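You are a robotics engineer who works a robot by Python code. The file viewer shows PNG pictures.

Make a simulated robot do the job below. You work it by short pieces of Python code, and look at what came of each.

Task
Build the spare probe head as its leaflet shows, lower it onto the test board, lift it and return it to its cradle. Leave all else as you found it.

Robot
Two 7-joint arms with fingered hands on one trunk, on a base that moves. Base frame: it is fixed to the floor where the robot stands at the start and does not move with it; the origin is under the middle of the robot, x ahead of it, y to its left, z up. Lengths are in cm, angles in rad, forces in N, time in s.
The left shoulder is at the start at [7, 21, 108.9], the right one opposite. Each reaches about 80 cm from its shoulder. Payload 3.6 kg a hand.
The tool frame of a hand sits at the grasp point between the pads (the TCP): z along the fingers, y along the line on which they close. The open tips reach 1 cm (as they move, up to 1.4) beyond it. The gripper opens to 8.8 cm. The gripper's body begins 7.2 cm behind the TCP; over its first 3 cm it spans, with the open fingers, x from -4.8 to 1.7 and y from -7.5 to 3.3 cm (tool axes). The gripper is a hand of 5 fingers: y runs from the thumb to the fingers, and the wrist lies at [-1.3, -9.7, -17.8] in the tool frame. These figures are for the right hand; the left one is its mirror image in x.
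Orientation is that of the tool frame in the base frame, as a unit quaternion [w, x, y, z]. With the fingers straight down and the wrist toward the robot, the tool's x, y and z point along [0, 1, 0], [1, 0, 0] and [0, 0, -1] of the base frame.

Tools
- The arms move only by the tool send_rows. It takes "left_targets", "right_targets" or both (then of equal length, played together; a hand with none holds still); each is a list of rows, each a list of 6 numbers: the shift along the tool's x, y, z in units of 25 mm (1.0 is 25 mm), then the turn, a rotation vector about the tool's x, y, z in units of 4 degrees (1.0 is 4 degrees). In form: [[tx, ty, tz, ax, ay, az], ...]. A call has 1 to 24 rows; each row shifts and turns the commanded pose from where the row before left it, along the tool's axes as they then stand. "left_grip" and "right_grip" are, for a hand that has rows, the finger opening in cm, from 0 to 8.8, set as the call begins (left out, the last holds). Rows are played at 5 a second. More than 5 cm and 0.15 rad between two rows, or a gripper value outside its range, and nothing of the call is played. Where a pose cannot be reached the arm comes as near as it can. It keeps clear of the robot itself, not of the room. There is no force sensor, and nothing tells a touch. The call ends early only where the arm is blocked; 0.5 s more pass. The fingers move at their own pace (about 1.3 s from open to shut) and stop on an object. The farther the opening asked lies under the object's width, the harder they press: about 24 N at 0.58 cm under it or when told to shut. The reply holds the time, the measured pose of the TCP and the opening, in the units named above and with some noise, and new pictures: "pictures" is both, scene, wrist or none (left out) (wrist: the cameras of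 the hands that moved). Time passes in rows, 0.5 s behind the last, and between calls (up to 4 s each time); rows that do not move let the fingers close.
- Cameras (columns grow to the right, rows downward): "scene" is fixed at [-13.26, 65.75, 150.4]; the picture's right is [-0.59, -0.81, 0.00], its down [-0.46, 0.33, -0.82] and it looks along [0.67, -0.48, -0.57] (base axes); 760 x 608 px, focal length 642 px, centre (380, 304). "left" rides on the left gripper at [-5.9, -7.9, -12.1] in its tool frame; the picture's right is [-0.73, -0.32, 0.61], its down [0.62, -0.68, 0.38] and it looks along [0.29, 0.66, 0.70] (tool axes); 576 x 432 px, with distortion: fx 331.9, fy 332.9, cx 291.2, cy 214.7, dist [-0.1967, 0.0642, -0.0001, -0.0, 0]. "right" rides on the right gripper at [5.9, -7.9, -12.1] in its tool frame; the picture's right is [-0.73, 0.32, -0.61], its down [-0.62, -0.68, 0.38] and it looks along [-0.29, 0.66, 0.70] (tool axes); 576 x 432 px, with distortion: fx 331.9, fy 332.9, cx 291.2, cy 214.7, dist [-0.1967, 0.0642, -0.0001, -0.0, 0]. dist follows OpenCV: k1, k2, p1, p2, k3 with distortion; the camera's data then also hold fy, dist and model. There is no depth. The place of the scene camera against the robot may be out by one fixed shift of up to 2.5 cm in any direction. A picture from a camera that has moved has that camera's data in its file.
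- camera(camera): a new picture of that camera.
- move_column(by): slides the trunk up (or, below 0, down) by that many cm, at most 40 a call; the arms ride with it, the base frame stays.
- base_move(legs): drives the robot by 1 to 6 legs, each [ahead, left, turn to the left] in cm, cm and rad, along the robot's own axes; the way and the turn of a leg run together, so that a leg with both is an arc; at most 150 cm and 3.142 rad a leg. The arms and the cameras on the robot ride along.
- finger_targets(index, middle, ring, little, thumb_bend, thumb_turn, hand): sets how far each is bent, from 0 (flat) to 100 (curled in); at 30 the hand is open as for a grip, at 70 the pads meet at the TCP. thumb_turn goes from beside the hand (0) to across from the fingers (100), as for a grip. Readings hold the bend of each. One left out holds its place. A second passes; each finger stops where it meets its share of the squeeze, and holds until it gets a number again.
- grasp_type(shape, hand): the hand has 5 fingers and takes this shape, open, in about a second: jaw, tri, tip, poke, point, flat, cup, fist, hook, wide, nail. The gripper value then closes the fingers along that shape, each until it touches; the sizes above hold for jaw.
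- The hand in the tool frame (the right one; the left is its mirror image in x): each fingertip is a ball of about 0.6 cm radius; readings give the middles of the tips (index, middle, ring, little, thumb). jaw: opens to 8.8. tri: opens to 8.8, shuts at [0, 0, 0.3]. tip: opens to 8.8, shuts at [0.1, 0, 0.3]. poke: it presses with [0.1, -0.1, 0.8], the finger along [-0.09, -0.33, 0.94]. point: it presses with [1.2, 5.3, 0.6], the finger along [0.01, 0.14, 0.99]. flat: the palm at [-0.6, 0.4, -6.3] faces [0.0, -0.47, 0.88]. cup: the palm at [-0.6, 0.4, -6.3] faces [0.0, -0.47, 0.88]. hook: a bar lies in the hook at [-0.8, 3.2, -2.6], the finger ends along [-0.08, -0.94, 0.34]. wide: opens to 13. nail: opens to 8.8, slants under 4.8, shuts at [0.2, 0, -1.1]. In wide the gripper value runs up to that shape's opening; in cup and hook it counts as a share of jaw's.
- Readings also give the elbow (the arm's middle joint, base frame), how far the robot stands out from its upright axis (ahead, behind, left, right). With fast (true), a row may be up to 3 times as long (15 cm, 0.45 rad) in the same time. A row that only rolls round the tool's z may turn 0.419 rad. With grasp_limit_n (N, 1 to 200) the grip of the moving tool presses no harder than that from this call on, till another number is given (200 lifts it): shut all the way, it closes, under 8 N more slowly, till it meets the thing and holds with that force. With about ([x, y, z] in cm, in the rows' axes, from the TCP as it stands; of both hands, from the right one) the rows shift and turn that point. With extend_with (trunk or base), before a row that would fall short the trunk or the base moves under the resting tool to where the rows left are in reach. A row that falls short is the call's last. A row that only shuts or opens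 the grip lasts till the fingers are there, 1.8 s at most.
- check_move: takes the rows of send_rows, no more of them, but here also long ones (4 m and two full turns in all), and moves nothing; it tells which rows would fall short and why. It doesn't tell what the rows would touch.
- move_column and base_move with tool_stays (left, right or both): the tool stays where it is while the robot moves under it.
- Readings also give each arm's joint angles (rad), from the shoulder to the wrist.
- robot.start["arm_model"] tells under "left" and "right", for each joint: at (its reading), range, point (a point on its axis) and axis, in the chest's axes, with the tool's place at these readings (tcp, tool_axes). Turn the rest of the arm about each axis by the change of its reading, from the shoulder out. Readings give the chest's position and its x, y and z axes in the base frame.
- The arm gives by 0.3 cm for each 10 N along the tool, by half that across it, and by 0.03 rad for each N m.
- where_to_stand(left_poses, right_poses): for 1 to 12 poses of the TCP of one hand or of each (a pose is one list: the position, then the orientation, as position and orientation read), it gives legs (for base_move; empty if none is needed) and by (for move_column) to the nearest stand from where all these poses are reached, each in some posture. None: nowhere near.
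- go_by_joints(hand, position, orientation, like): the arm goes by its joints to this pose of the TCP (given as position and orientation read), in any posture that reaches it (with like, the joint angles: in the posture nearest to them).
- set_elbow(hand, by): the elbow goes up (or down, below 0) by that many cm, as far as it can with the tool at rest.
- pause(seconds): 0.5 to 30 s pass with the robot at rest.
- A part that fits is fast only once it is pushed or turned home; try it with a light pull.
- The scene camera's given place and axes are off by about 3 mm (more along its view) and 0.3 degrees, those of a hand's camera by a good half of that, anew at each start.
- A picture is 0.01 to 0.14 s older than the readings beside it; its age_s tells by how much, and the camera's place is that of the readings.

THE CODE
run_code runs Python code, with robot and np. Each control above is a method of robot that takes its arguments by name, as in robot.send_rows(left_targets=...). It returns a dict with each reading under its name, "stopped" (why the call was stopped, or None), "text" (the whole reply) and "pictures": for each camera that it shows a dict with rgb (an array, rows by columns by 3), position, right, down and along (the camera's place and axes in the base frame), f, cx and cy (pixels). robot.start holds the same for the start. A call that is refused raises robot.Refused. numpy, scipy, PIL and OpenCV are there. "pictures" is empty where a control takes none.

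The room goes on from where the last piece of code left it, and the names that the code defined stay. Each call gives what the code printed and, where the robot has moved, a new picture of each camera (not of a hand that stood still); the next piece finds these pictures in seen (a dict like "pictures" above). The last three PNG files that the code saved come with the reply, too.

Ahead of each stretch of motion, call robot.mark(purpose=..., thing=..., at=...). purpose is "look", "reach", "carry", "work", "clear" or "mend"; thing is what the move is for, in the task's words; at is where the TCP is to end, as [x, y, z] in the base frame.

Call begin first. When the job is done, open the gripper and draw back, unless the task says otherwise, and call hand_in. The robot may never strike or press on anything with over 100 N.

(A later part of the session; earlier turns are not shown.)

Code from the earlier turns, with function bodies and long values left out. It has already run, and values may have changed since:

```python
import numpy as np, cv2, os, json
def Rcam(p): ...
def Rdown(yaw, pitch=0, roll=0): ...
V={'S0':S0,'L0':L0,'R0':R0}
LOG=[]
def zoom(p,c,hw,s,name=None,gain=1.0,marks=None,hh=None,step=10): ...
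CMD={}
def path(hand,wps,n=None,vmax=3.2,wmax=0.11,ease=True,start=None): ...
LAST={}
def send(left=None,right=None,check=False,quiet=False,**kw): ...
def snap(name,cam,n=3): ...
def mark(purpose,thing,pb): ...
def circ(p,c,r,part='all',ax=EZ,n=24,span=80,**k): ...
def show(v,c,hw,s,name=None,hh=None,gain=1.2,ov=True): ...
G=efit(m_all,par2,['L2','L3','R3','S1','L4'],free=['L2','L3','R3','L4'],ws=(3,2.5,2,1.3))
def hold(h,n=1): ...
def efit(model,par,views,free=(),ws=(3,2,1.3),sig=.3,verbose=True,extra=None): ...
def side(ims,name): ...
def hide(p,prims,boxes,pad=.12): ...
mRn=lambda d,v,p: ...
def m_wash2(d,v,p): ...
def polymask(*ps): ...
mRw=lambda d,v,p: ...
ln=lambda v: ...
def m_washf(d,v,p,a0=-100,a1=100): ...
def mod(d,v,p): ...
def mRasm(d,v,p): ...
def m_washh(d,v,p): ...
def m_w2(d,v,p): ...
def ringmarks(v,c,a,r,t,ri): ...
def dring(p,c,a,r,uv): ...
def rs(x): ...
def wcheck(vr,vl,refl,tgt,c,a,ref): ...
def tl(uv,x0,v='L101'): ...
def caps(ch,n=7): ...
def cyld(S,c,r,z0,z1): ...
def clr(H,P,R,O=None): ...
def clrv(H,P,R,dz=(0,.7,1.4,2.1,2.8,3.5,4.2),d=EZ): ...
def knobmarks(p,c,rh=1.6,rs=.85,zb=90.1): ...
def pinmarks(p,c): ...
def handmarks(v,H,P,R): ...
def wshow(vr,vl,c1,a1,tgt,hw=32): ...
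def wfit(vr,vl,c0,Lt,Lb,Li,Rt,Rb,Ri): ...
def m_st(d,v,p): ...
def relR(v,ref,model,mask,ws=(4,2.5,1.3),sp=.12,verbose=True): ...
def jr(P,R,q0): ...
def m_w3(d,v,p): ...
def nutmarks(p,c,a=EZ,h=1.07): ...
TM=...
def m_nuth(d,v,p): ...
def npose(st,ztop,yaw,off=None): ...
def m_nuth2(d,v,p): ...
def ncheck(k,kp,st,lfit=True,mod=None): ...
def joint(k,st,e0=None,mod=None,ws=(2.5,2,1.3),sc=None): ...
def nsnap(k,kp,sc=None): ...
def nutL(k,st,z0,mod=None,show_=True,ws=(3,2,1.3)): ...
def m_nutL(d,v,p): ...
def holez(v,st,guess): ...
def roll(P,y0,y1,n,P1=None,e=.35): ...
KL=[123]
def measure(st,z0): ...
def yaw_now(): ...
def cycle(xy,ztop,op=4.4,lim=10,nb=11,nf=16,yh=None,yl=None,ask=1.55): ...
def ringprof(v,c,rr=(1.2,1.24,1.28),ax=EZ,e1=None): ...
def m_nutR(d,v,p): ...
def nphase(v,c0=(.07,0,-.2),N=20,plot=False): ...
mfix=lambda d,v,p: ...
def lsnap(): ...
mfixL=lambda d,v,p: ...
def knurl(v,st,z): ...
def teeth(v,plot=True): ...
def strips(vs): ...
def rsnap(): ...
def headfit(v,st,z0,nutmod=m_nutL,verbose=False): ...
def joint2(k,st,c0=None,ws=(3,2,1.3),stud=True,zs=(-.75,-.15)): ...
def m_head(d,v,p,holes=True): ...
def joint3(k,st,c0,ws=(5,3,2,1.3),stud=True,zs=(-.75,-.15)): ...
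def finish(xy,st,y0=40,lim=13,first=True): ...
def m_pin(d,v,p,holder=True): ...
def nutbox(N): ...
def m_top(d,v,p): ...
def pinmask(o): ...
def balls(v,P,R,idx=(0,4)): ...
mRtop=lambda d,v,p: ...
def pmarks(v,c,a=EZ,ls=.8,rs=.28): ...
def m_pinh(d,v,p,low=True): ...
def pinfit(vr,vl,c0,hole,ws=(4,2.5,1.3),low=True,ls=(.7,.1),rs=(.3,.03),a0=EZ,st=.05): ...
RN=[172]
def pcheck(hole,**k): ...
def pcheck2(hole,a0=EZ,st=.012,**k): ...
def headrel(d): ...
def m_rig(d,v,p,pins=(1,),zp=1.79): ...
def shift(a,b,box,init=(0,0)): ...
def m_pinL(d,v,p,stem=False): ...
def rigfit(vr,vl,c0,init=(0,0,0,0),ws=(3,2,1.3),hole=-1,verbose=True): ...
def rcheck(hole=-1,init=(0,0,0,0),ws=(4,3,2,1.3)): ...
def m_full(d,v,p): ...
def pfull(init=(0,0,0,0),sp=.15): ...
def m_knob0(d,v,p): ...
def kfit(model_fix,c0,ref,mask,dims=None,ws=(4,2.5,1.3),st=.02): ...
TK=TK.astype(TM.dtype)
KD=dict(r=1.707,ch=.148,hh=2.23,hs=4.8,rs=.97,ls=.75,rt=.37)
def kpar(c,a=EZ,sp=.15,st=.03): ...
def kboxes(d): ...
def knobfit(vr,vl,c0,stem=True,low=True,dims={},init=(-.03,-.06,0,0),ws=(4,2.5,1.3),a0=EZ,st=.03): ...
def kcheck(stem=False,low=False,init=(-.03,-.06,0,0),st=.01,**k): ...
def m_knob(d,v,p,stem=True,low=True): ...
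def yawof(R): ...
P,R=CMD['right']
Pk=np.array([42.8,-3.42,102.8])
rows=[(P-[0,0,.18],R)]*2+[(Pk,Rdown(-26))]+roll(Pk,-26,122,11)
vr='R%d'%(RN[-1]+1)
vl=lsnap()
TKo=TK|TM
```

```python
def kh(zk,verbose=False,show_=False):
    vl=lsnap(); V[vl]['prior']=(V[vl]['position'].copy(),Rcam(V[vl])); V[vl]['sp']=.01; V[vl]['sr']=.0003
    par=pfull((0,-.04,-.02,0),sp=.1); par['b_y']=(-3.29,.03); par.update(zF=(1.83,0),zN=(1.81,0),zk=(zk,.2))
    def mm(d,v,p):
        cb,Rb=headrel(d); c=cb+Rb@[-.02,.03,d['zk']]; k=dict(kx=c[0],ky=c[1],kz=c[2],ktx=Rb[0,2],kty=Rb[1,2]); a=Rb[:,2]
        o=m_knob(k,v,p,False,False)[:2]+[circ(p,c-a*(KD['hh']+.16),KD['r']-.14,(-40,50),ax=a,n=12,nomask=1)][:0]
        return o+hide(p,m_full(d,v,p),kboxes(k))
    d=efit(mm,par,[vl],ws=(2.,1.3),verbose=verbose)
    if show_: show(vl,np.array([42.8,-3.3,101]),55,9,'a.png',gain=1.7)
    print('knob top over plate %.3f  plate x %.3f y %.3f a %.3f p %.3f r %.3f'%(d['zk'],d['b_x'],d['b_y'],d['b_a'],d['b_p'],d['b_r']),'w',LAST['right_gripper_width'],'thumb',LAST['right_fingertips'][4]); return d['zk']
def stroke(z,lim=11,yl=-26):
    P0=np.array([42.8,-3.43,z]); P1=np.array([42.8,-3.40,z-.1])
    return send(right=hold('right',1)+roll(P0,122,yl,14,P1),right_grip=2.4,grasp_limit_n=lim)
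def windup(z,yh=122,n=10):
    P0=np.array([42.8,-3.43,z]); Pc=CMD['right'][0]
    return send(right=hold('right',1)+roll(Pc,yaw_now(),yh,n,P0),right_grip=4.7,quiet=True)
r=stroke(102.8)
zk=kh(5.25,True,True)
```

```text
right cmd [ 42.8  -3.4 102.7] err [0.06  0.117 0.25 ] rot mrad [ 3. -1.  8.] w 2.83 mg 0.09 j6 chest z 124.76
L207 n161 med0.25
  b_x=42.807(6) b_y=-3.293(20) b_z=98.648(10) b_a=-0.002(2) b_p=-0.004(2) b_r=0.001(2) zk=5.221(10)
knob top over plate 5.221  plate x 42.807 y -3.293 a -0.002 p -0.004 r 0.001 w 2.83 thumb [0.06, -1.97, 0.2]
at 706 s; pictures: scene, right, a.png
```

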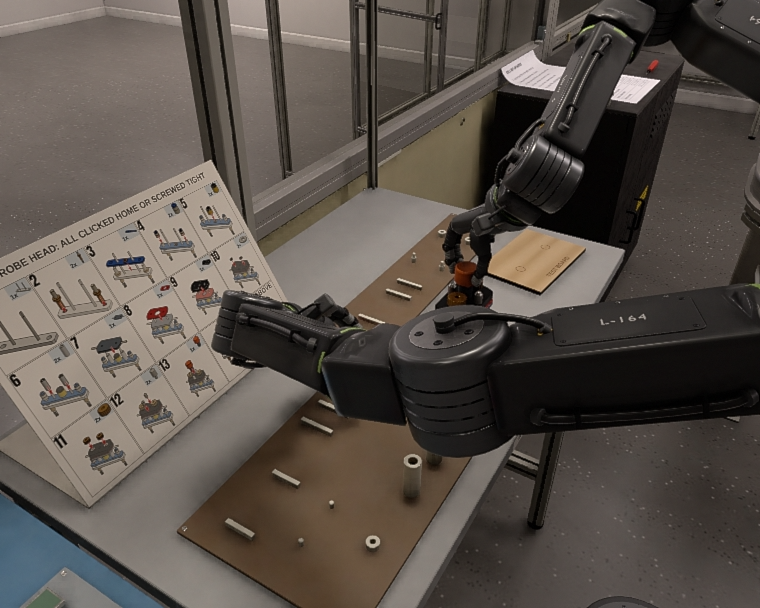

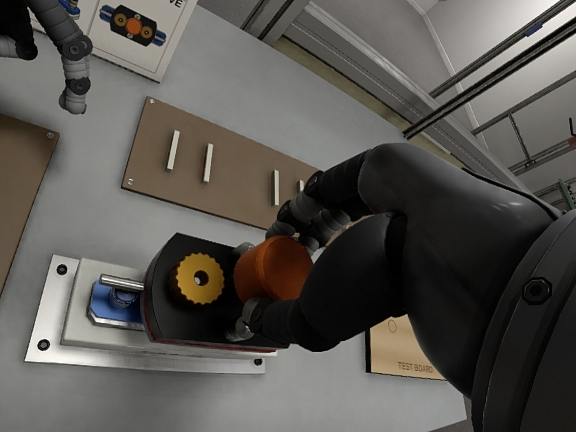

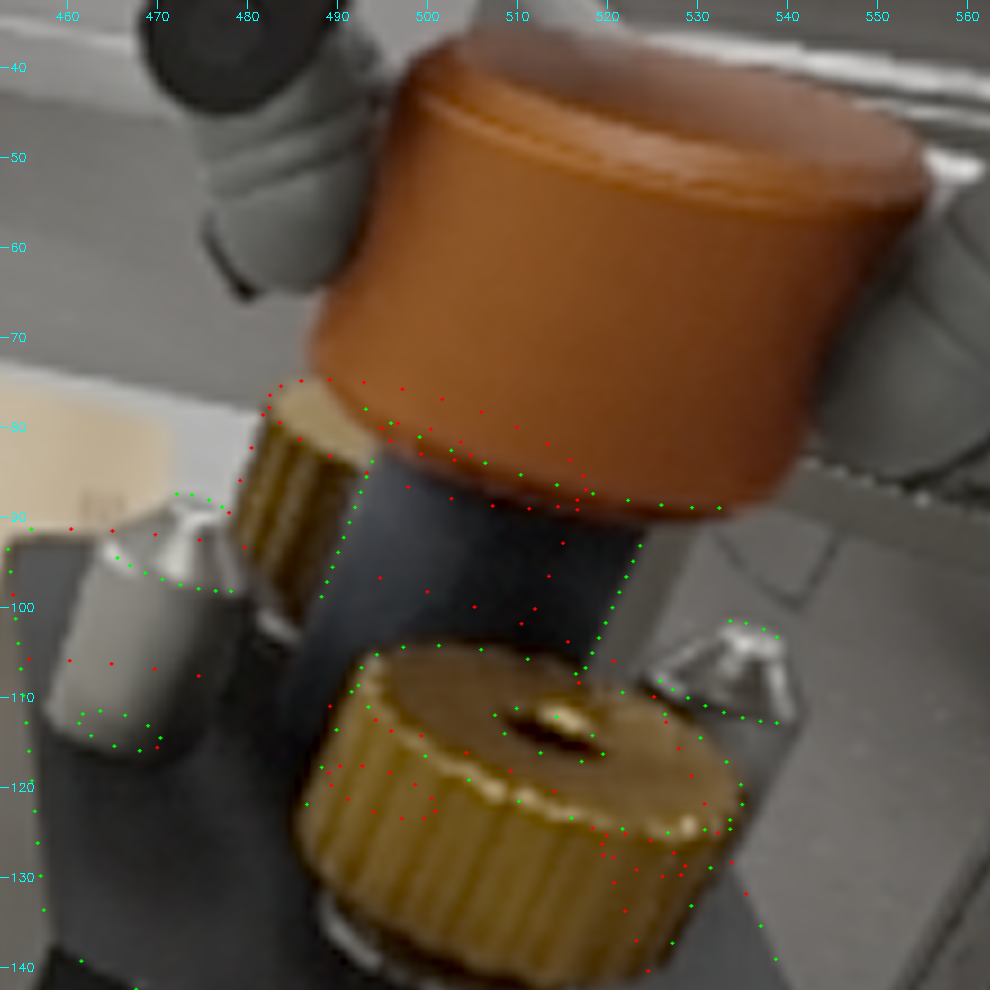

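```python
ZK=[zk]
for i in range(4):
    z=98.64+zk-.9-.2
    r=windup(z)
    if r['stopped']: break
    r=stroke(z,lim=10)
    if r['stopped']: break
    zk=kh(zk-.05,show_=True); ZK.append(zk)
    if zk<4.87 or abs(LAST['right_fingertips'][4][0])>.4 or ZK[-2]-zk<.015: break
print(np.round(ZK,3))
```

```text
right cmd [ 42.8    -3.4   102.661] err [0.057 0.216 0.309] rot mrad [2. 1. 6.] w 2.79 mg 0.09 j6 chest z 124.82
knob top over plate 5.171  plate x 42.813 y -3.289 a -0.003 p 0.000 r 0.003 w 2.79 thumb [-0.07, -2.11, 0.2]
right cmd [ 42.8    -3.4   102.611] err [0.165 0.084 0.269] rot mrad [ 4. -0.  3.] w 2.64 mg 0.11 j6 chest z 124.88
knob top over plate 5.122  plate x 42.808 y -3.306 a -0.002 p -0.000 r 0.002 w 2.64 thumb [0.06, -2.14, 0.16]
right cmd [ 42.8    -3.4   102.562] err [0.187 0.086 0.158] rot mrad [-4. -6.  6.] w 2.74 mg 0.09 j6 chest z 124.95
knob top over plate 5.068  plate x 42.800 y -3.318 a -0.001 p -0.002 r 0.002 w 2.74 thumb [0.04, -2.11, 0.22]
right cmd [ 42.8    -3.4   102.508] err [0.087 0.106 0.002] rot mrad [-3. -3.  8.] w 2.78 mg 0.10 j6 chest z 124.8
knob top over plate 5.016  plate x 42.810 y -3.312 a -0.003 p 0.001 r 0.003 w 2.78 thumb [0.04, -2.02, 0.14]
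[5.221 5.171 5.122 5.068 5.016]
at 739 s; pictures: scene, right, a.png
```

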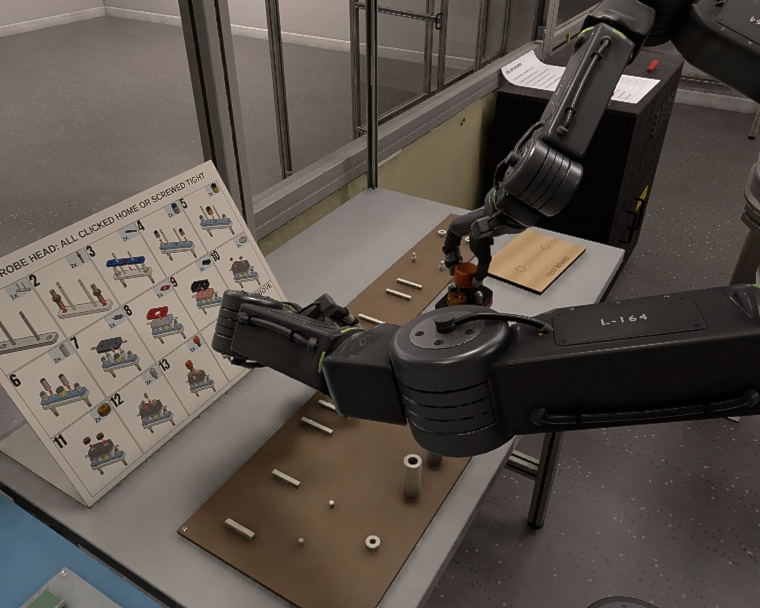

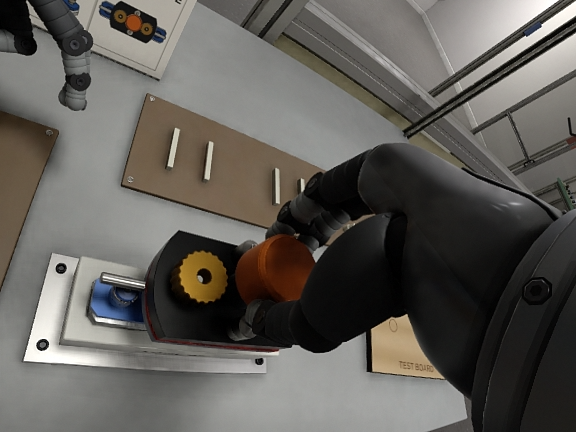

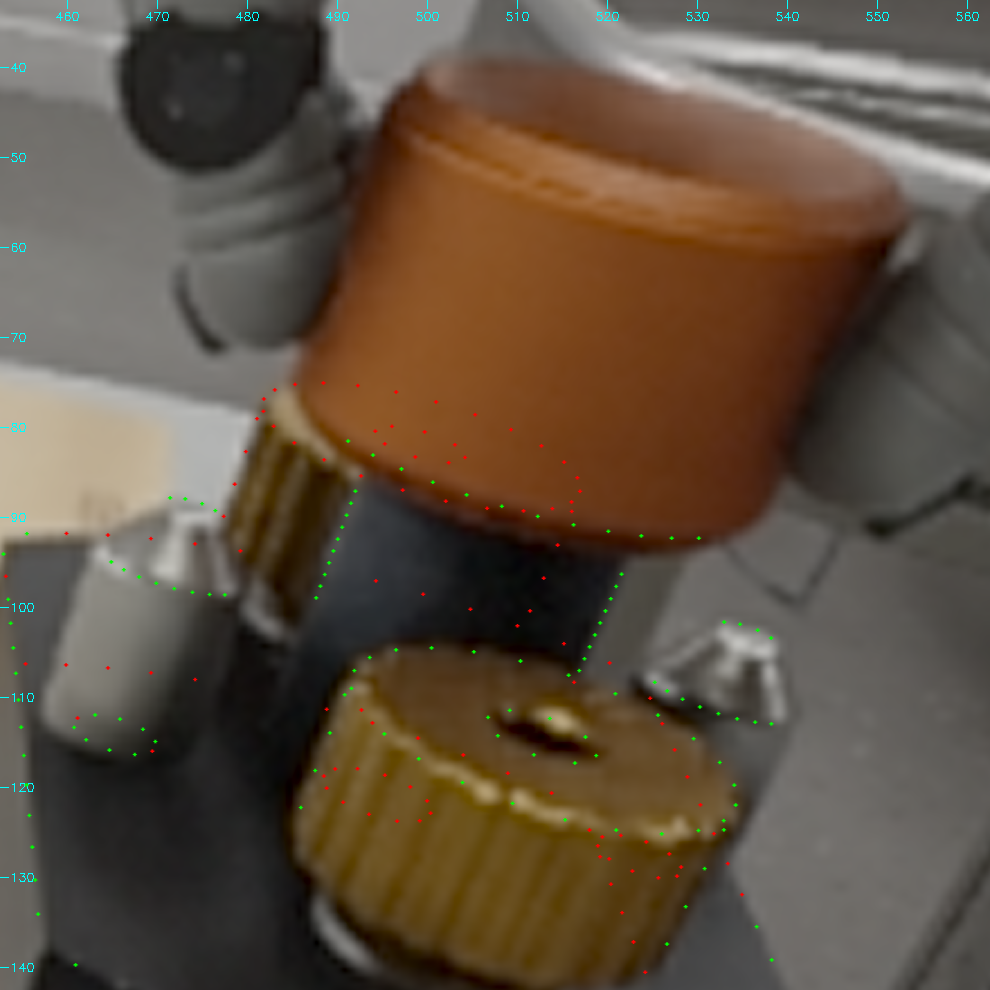

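```python
for i in range(3):
    z=98.64+zk-.9-.2
    r=windup(z)
    if r['stopped']: break
    r=stroke(z,lim=10)
    if r['stopped']: break
    zk=kh(zk-.05,show_=True); ZK.append(zk)
    if abs(LAST['right_fingertips'][4][0])>.4 or ZK[-2]-zk<.03: break
print(np.round(ZK,3))
```

```text
right cmd [ 42.8    -3.4   102.456] err [0.208 0.11  0.094] rot mrad [-3. -3.  8.] w 2.81 mg 0.09 j6 chest z 125.0
knob top over plate 4.973  plate x 42.805 y -3.303 a -0.002 p -0.001 r 0.004 w 2.81 thumb [0.02, -2.11, 0.18]
right cmd [ 42.8    -3.4   102.413] err [0.204 0.1   0.087] rot mrad [6. 2. 7.] w 2.68 mg 0.11 j6 chest z 125.03
knob top over plate 4.924  plate x 42.802 y -3.300 a -0.002 p -0.002 r 0.003 w 2.68 thumb [0.01, -2.1, 0.15]
right cmd [ 42.8    -3.4   102.364] err [0.039 0.093 0.016] rot mrad [ 1. -4.  8.] w 2.8 mg 0.10 j6 chest z 124.74
knob top over plate 4.868  plate x 42.814 y -3.308 a 0.000 p 0.002 r 0.001 w 2.8 thumb [0.0, -1.96, 0.26]
[5.221 5.171 5.122 5.068 5.016 4.973 4.924 4.868]
at 763 s; pictures: scene, a.png
```

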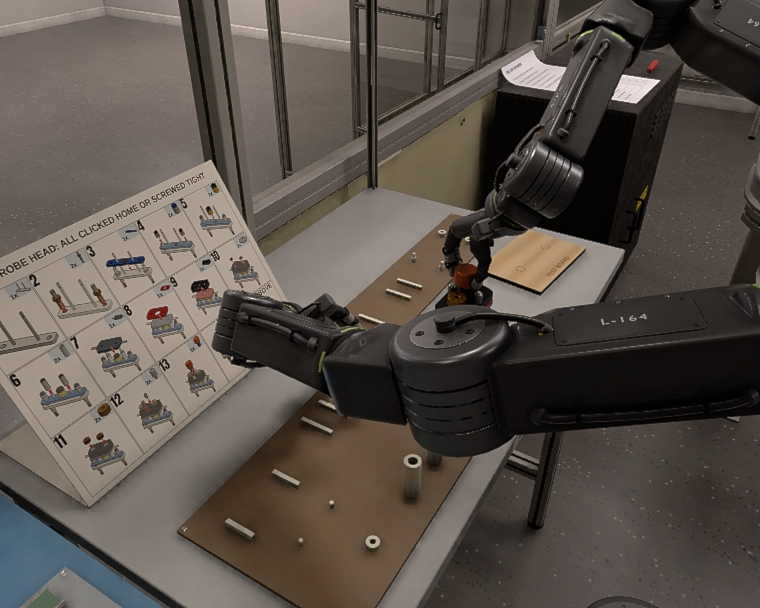

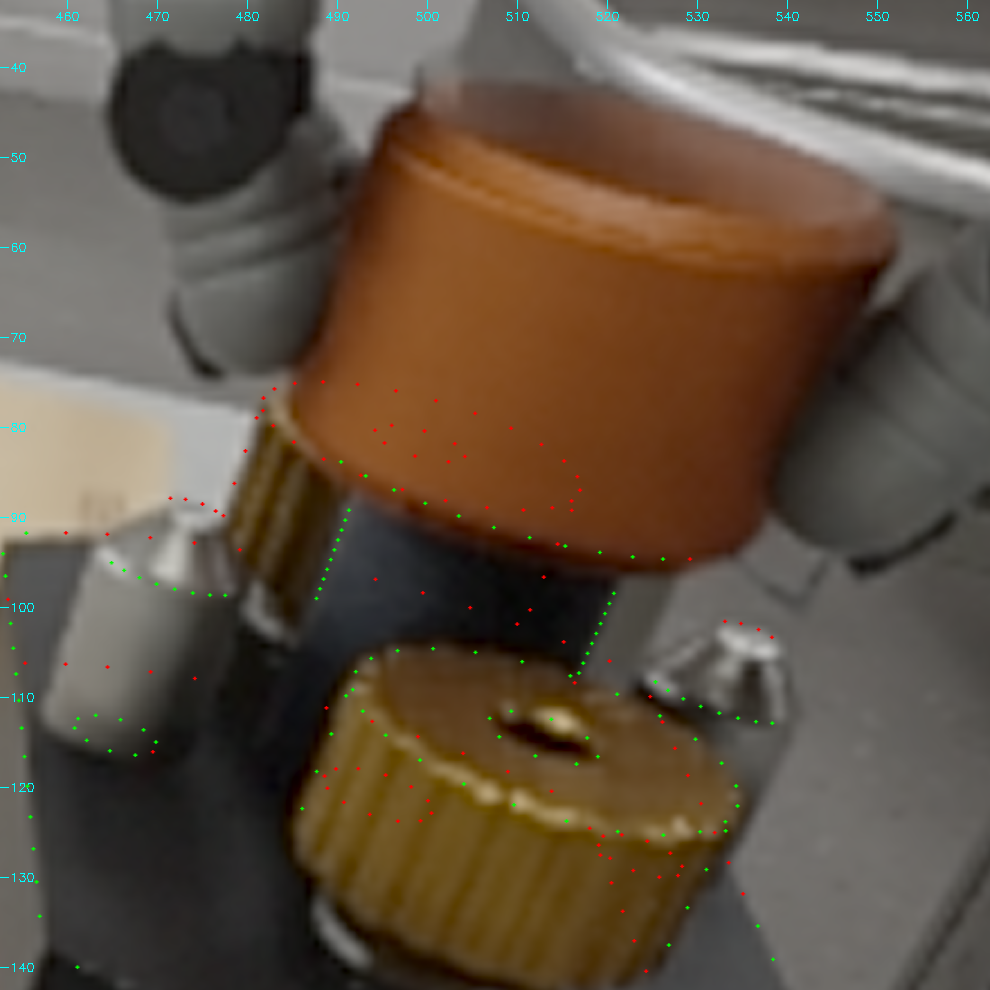

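```python
z=98.64+zk-.9-.2
r=windup(z)
r=stroke(z,lim=10)
zk=kh(zk-.05,show_=True); ZK.append(zk); print(LAST['right_fingertips'])
for l in LOG[-18:]:
    if l['right_gripper_width']<3.5: print(round(l['time']),l['right_fingertips'][0],l['right_fingertips'][1],l['right_fingertips'][4])
```

```text
right cmd [ 42.8    -3.4   102.308] err [ 0.175  0.004 -0.008] rot mrad [6. 2. 6.] w 2.84 mg 0.11 j6 chest z 124.92
knob top over plate 4.816  plate x 42.809 y -3.295 a -0.005 p 0.002 r 0.002 w 2.84 thumb [0.05, -2.06, 0.12]
[[0.75, 1.97, 0.2], [-0.7, 2.03, 0.34], [-2.12, -0.41, -5.47], [-3.06, -0.54, -5.92], [0.05, -2.06, 0.12]]
706 [0.75, 1.95, 0.29] [-0.87, 1.98, 0.32] [0.06, -1.97, 0.2]
714 [0.69, 1.92, 0.32] [-0.64, 2.06, 0.33] [-0.07, -2.11, 0.2]
723 [0.72, 1.89, 0.38] [-0.76, 1.86, 0.28] [0.06, -2.14, 0.16]
731 [0.82, 1.96, 0.27] [-0.76, 1.85, 0.25] [0.04, -2.11, 0.22]
739 [0.67, 2.0, 0.29] [-0.73, 1.99, 0.32] [0.04, -2.02, 0.14]
747 [0.69, 1.92, 0.38] [-0.7, 2.0, 0.33] [0.02, -2.11, 0.18]
756 [0.79, 1.93, 0.29] [-0.71, 1.79, 0.29] [0.01, -2.1, 0.15]
763 [0.78, 1.99, 0.38] [-0.73, 1.99, 0.37] [0.0, -1.96, 0.26]
772 [0.75, 1.97, 0.2] [-0.7, 2.03, 0.34] [0.05, -2.06, 0.12]
at 772 s; pictures: scene, a.png
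```

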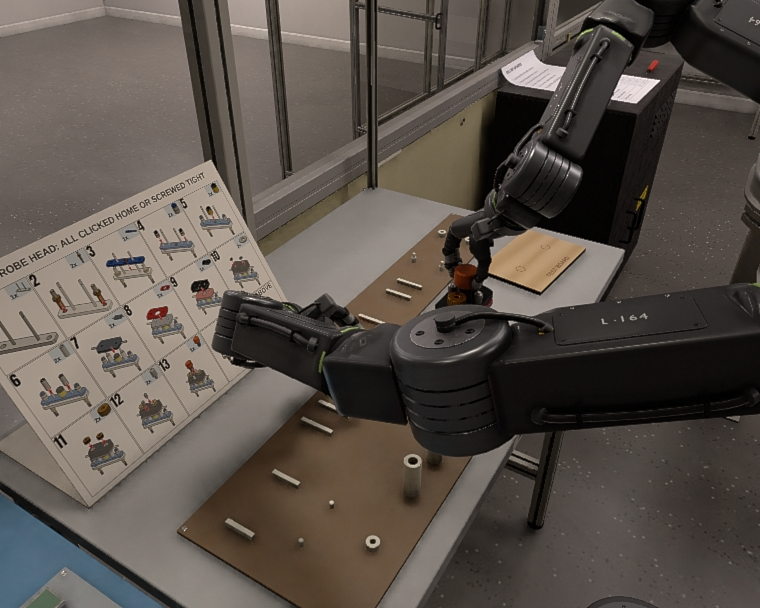

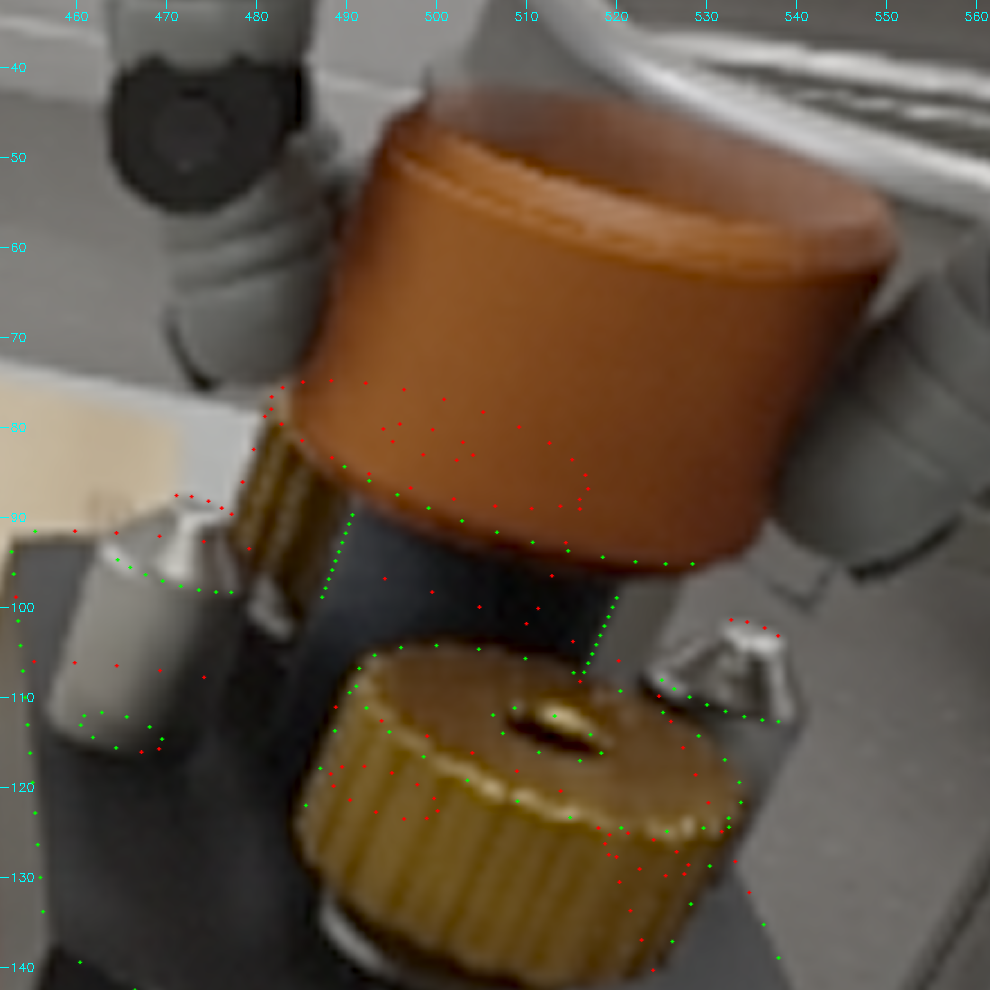

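```python
def rs2():
    v='Rk%d'%len([k for k in V if k.startswith('Rk')]); snap(v,'right',3); return v
def defl(ref,v): return dict(thumb=shift(ref,v,(246,300,275,330)),index=shift(ref,v,(268,215,298,234)),knob=shift(ref,v,(250,245,275,290)))
def segs(z,ys,lim=10,ref=None,close=True):
    P0=np.array([42.8,-3.42,z-.06]); vs=[]
    for i,(y0,y1) in enumerate(zip(ys[:-1],ys[1:])):
        n=max(2,int(round(abs(y1-y0)/11)))
        if i==0 and close: r=send(right=hold('right',1)+roll(CMD['right'][0],y0,y1,n,P0),right_grip=2.4,grasp_limit_n=lim,quiet=True)
        else: r=send(right=roll(P0,y0,y1,n),quiet=True)
        v=rs2(); vs.append(v); dd=defl(ref or vs[0],v); ft=LAST['right_fingertips']; print(y1,dd,ft[0],ft[1],ft[4])
        k=kh(ZK[-1]-.02)
        if r['stopped'] or np.hypot(*dd['thumb'][:2])>1.6 or abs(ft[4][0])>.3: print('seated?'); break
    side([zoom(V[v],(280,275),70,4,gain=1.6) for v in vs],'a.png'); return vs,k
REFK=rs2()
z=98.64+zk-.9-.2
r=windup(z)
vs,k=segs(z,[122,72,23,-26],ref=REFK)
```

```text
72 {'thumb': (0.12, 0.12, 0.892), 'index': (2.38, -6.38, 0.715), 'knob': (-0.62, 7.0, 0.629)} [0.62, 1.88, 0.25] [-0.74, 1.91, 0.29] [-0.07, -2.06, 0.16]
knob top over plate 4.871  plate x 42.813 y -3.307 a -0.000 p 0.002 r 0.005 w 2.91 thumb [-0.07, -2.06, 0.16]
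23 {'thumb': (5.75, 2.38, 0.791), 'index': (-1.62, -0.62, 0.877), 'knob': (4.62, 6.25, 0.848)} [0.82, 2.0, 0.24] [-0.81, 1.88, 0.28] [-0.26, -1.99, 0.19]
knob top over plate 4.782  plate x 42.804 y -3.318 a -0.003 p 0.001 r -0.001 w 2.69 thumb [-0.26, -1.99, 0.19]
seated?
at 780 s; pictures: scene, right, a.png
```

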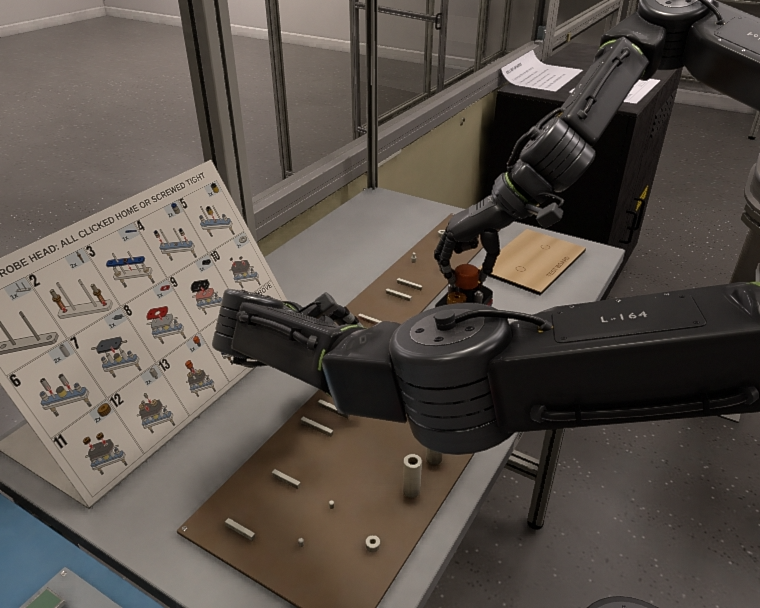

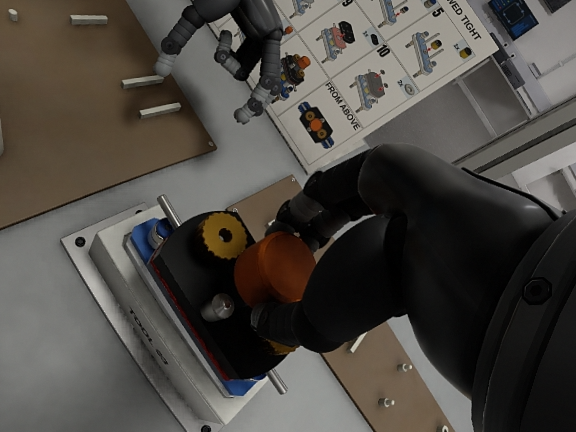

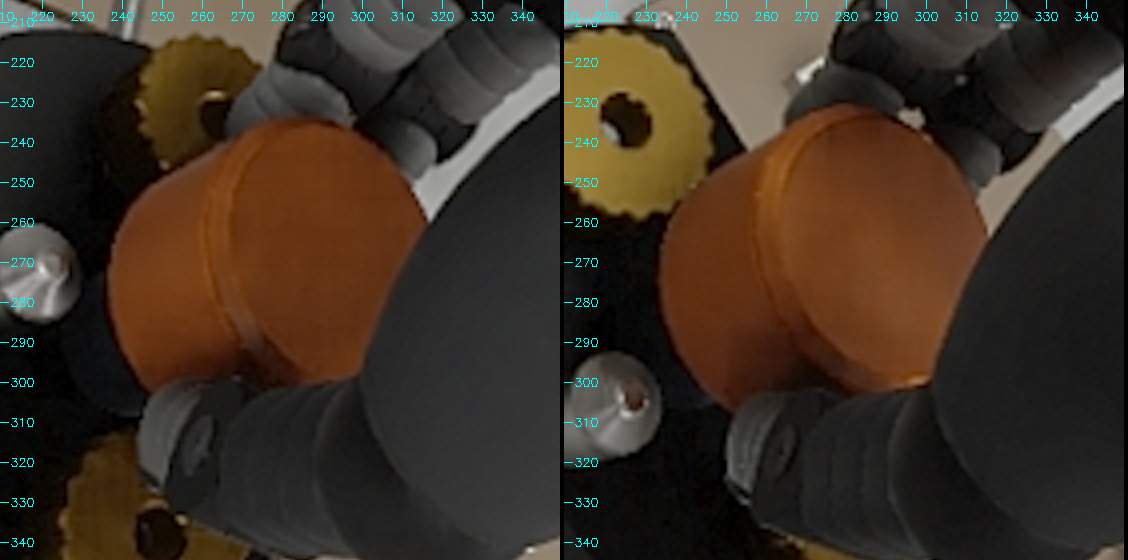

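```python
ZK.append(k)
P0=CMD['right'][0].copy(); vs=[]
mark('work','orange knob: screw tight',P0)
for i,(y0,y1) in enumerate(((23,11),(11,-1),(-1,-11))):
    r=send(right=(hold('right',2) if i==0 else [])+roll(P0,y0,y1,2),right_grip=2.2,grasp_limit_n=15,quiet=True)
    v=rs2(); vs.append(v); ft=LAST['right_fingertips']; print(y1,ft[0],ft[1],ft[4],shift('Rk2',v,(250,300,280,330)))
    k=kh(4.78)
    if r['stopped'] or abs(ft[4][0])>.55 or LAST['right_gripper_width']<2.4: print('stop'); break
side([zoom(V[v],(280,275),70,4,gain=1.6) for v in vs],'a.png')
```

```text
11 [0.77, 1.9, 0.27] [-0.7, 1.89, 0.3] [-0.37, -1.94, 0.17] (0.25, -1.0, 0.94)
knob top over plate 4.789  plate x 42.810 y -3.307 a -0.005 p 0.002 r 0.003 w 2.46 thumb [-0.37, -1.94, 0.17]
-1 [0.66, 2.01, 0.27] [-0.7, 1.89, 0.3] [-0.13, -1.97, 0.16] (-4.62, -2.0, 0.855)
knob top over plate 4.797  plate x 42.800 y -3.319 a -0.005 p 0.003 r 0.004 w 2.57 thumb [-0.13, -1.97, 0.16]
-11 [0.66, 2.01, 0.27] [-0.69, 1.94, 0.23] [-0.33, -1.98, 0.17] (0.12, -1.25, 0.772)
knob top over plate 4.789  plate x 42.808 y -3.300 a -0.003 p 0.002 r 0.004 w 2.5 thumb [-0.33, -1.98, 0.17]
at 783 s; pictures: scene, right, a.png
```

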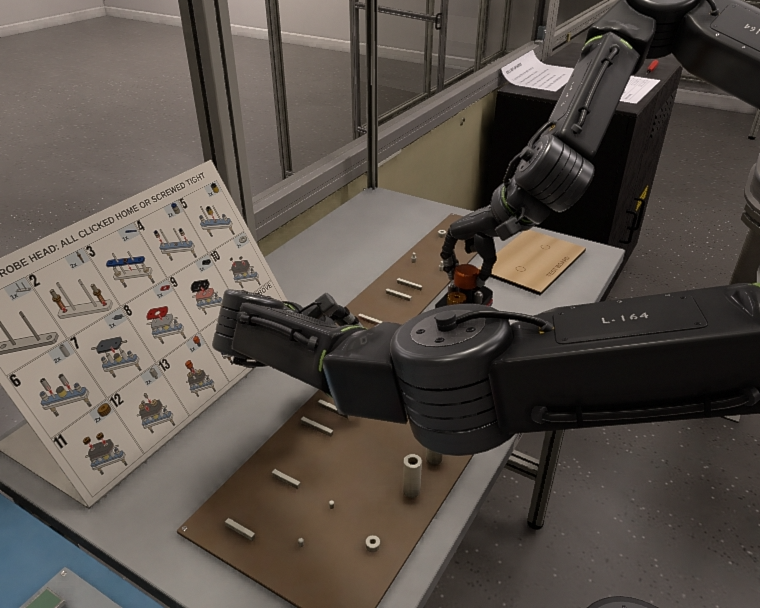

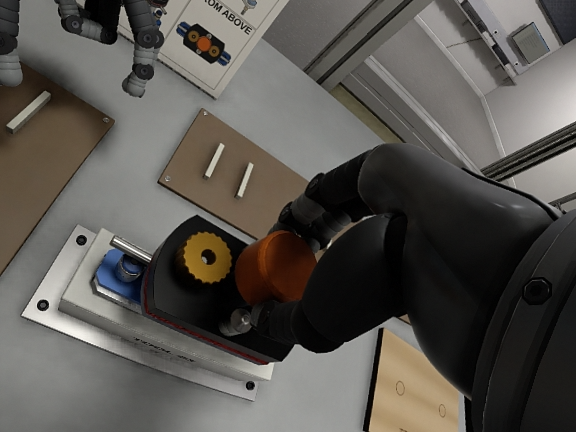

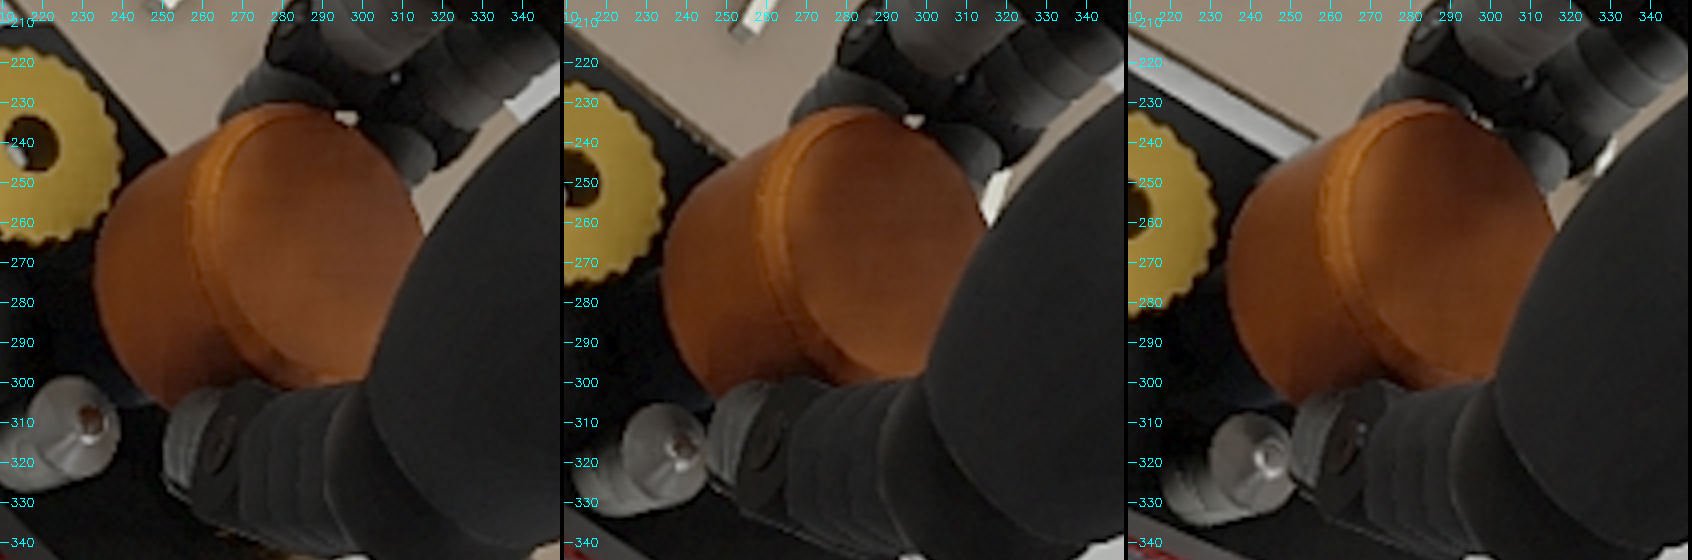

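```python
def enh(v,c,hw,hh,s,sig=3,g=14):
    im=V[v]['rgbf'].astype(np.float32); L=np.log(im[...,0]+im[...,1]+20); hp=L-cv2.GaussianBlur(L,(0,0),sig)
    o=np.clip(128+hp*128*g,0,255); return zoom(dict(rgb=np.dstack([o]*3).astype(np.uint8)),c,hw,s,hh=hh)
ls=['L%d'%k for k in KL[-4:]]
side([enh(v,(520,72),36,36,6) for v in ls],'a.png')
side([enh(v,(275,268),42,42,5) for v in ['Rk2','Rk3','Rk4','Rk5']],'b.png')
for l in LOG:
    if 'cmd' in l and 590<l['time']<619: print(round(l['time'],1), round(yawof(l['cmd']['right'][1])), l.get('right_gripper_width'), l['right_fingertips'][0], l['right_fingertips'][4])
```

```text
591.6 -26 2.05 [0.73, 1.58, 0.33] [-0.03, -1.62, 0.19]
595.9 122 4.26 [0.73, 2.69, 0.39] [-0.02, -2.8, 0.2]
600.5 -26 2.01 [0.7, 1.5, 0.28] [-0.2, -1.66, 0.24]
603.8 40 4.1 [0.72, 2.54, 0.28] [-0.02, -2.82, 0.23]
605.4 40 2.0 [0.79, 1.47, 0.29] [0.03, -1.67, 0.18]
606.7 15 1.93 [0.89, 1.41, 0.26] [-0.48, -1.54, 0.17]
607.5 7 1.81 [0.86, 1.48, 0.3] [-0.31, -1.65, 0.24]
608.3 -1 1.87 [0.86, 1.48, 0.3] [-0.18, -1.78, 0.15]
609.1 -9 1.84 [0.86, 1.48, 0.3] [-0.35, -1.6, 0.18]
612.9 36 4.49 [0.76, 2.76, 0.36] [-0.17, -2.91, 0.21]
614.0 36 2.19 [0.69, 1.51, 0.28] [0.01, -1.7, 0.25]
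615.3 13 1.88 [0.85, 1.42, 0.27] [-0.43, -1.75, 0.14]
616.1 5 1.87 [0.85, 1.42, 0.27] [-0.43, -1.75, 0.14]
617.0 -3 1.9 [0.85, 1.42, 0.27] [-0.15, -1.7, 0.24]
617.7 -11 1.92 [0.83, 1.34, 0.32] [0.24, -1.68, 0.22]
at 783 s; pictures: a.png, b.png
```

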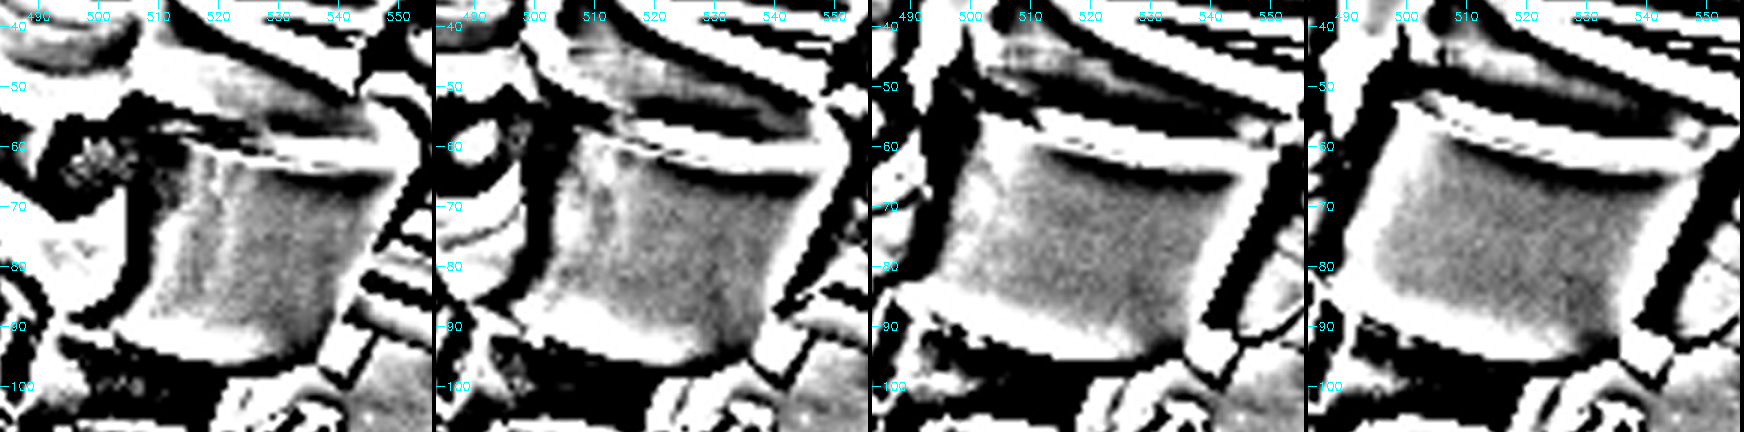

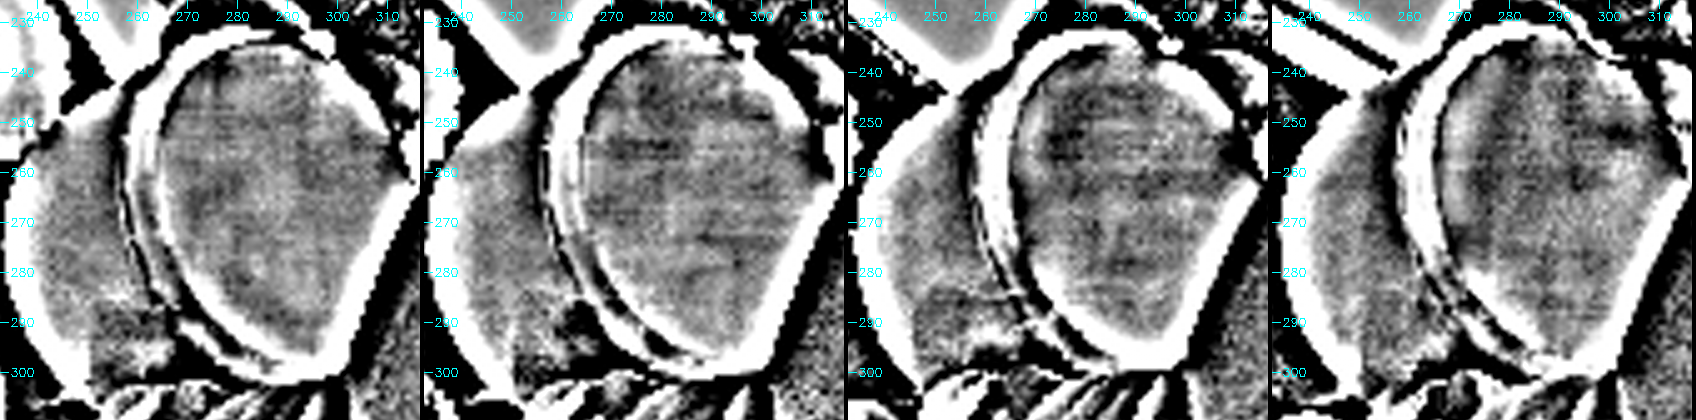

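```python
P=CMD['right'][0]
PG=np.array([42.76,-3.40,102.22])
mark('reach','probe head, by its knob',PG)
r=send(right=hold('right',2)+roll(P,-11,15,3,PG),right_grip=4.4)
vr='R%d'%(RN[-1]+1); snap(vr,'right',5); RN.append(RN[-1]+1); vl=lsnap(); V[vr]['mask']=TKo
efit(mfix,{k:(x,0) for k,x in G.items()},[vr],free=[vr],ws=(6,4,2.5,1.3))
c,a,cb,Rb,d=knobfit(vr,vl,np.array([42.8,-3.28,103.43]),stem=False,low=False,st=.005,init=(0,-.04,-.02,0))
print(LAST['right_fingertips']); print(G)
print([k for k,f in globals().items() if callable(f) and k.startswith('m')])
```

```text
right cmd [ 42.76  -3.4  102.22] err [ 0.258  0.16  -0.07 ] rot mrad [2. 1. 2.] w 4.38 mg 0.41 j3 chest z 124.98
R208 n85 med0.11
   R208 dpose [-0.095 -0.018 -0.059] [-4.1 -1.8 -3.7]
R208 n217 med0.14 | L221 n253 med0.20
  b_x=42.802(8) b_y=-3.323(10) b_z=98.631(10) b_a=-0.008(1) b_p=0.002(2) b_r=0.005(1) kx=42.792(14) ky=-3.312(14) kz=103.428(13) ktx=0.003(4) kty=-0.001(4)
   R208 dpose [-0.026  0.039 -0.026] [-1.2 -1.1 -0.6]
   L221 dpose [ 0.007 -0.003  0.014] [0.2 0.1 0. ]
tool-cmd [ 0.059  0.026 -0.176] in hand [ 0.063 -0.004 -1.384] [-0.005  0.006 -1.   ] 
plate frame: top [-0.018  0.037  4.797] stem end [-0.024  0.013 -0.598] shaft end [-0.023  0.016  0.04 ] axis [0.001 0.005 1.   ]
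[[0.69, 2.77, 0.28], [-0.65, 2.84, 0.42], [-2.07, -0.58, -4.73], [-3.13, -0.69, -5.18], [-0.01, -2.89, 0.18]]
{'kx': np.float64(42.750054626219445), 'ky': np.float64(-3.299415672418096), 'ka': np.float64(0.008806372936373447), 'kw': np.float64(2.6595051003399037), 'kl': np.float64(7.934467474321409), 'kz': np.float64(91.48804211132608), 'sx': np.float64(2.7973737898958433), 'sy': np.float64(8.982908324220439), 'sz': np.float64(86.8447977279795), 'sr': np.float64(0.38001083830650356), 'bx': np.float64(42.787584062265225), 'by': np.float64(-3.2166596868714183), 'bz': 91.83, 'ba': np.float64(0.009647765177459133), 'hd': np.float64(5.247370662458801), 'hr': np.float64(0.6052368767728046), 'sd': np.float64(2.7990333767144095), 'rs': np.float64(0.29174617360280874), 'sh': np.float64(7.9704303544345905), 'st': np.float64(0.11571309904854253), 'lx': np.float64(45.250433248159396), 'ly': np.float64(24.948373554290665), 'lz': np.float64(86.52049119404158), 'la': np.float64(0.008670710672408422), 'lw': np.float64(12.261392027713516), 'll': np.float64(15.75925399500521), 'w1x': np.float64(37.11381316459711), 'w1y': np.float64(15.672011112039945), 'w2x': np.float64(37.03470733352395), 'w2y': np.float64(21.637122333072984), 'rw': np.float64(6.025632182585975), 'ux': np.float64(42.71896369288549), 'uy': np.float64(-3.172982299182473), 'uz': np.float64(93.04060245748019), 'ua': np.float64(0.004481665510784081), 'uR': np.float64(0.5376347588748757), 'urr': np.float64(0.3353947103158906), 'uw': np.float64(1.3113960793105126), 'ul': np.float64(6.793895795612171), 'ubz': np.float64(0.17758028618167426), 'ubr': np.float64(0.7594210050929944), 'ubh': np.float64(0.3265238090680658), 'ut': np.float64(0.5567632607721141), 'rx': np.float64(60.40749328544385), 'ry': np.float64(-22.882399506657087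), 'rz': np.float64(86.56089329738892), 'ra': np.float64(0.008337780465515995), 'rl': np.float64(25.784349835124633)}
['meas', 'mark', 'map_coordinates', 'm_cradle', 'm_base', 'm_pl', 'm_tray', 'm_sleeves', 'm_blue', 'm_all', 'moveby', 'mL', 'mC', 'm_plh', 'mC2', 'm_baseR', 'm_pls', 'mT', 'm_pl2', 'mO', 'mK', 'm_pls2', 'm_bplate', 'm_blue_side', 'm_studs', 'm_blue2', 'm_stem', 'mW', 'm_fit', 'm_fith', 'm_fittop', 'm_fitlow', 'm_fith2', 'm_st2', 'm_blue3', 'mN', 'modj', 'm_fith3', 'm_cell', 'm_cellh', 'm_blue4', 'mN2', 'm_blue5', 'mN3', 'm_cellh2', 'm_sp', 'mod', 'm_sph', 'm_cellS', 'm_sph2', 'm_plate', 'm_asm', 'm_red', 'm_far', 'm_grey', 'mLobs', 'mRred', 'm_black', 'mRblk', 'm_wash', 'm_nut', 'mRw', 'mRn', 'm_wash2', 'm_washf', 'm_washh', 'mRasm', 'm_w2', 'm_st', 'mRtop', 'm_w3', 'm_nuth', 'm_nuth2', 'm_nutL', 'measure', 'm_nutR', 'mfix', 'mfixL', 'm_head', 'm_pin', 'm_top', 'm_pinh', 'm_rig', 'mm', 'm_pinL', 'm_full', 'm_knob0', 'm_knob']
at 786 s; pictures: scene, right, a.png
```

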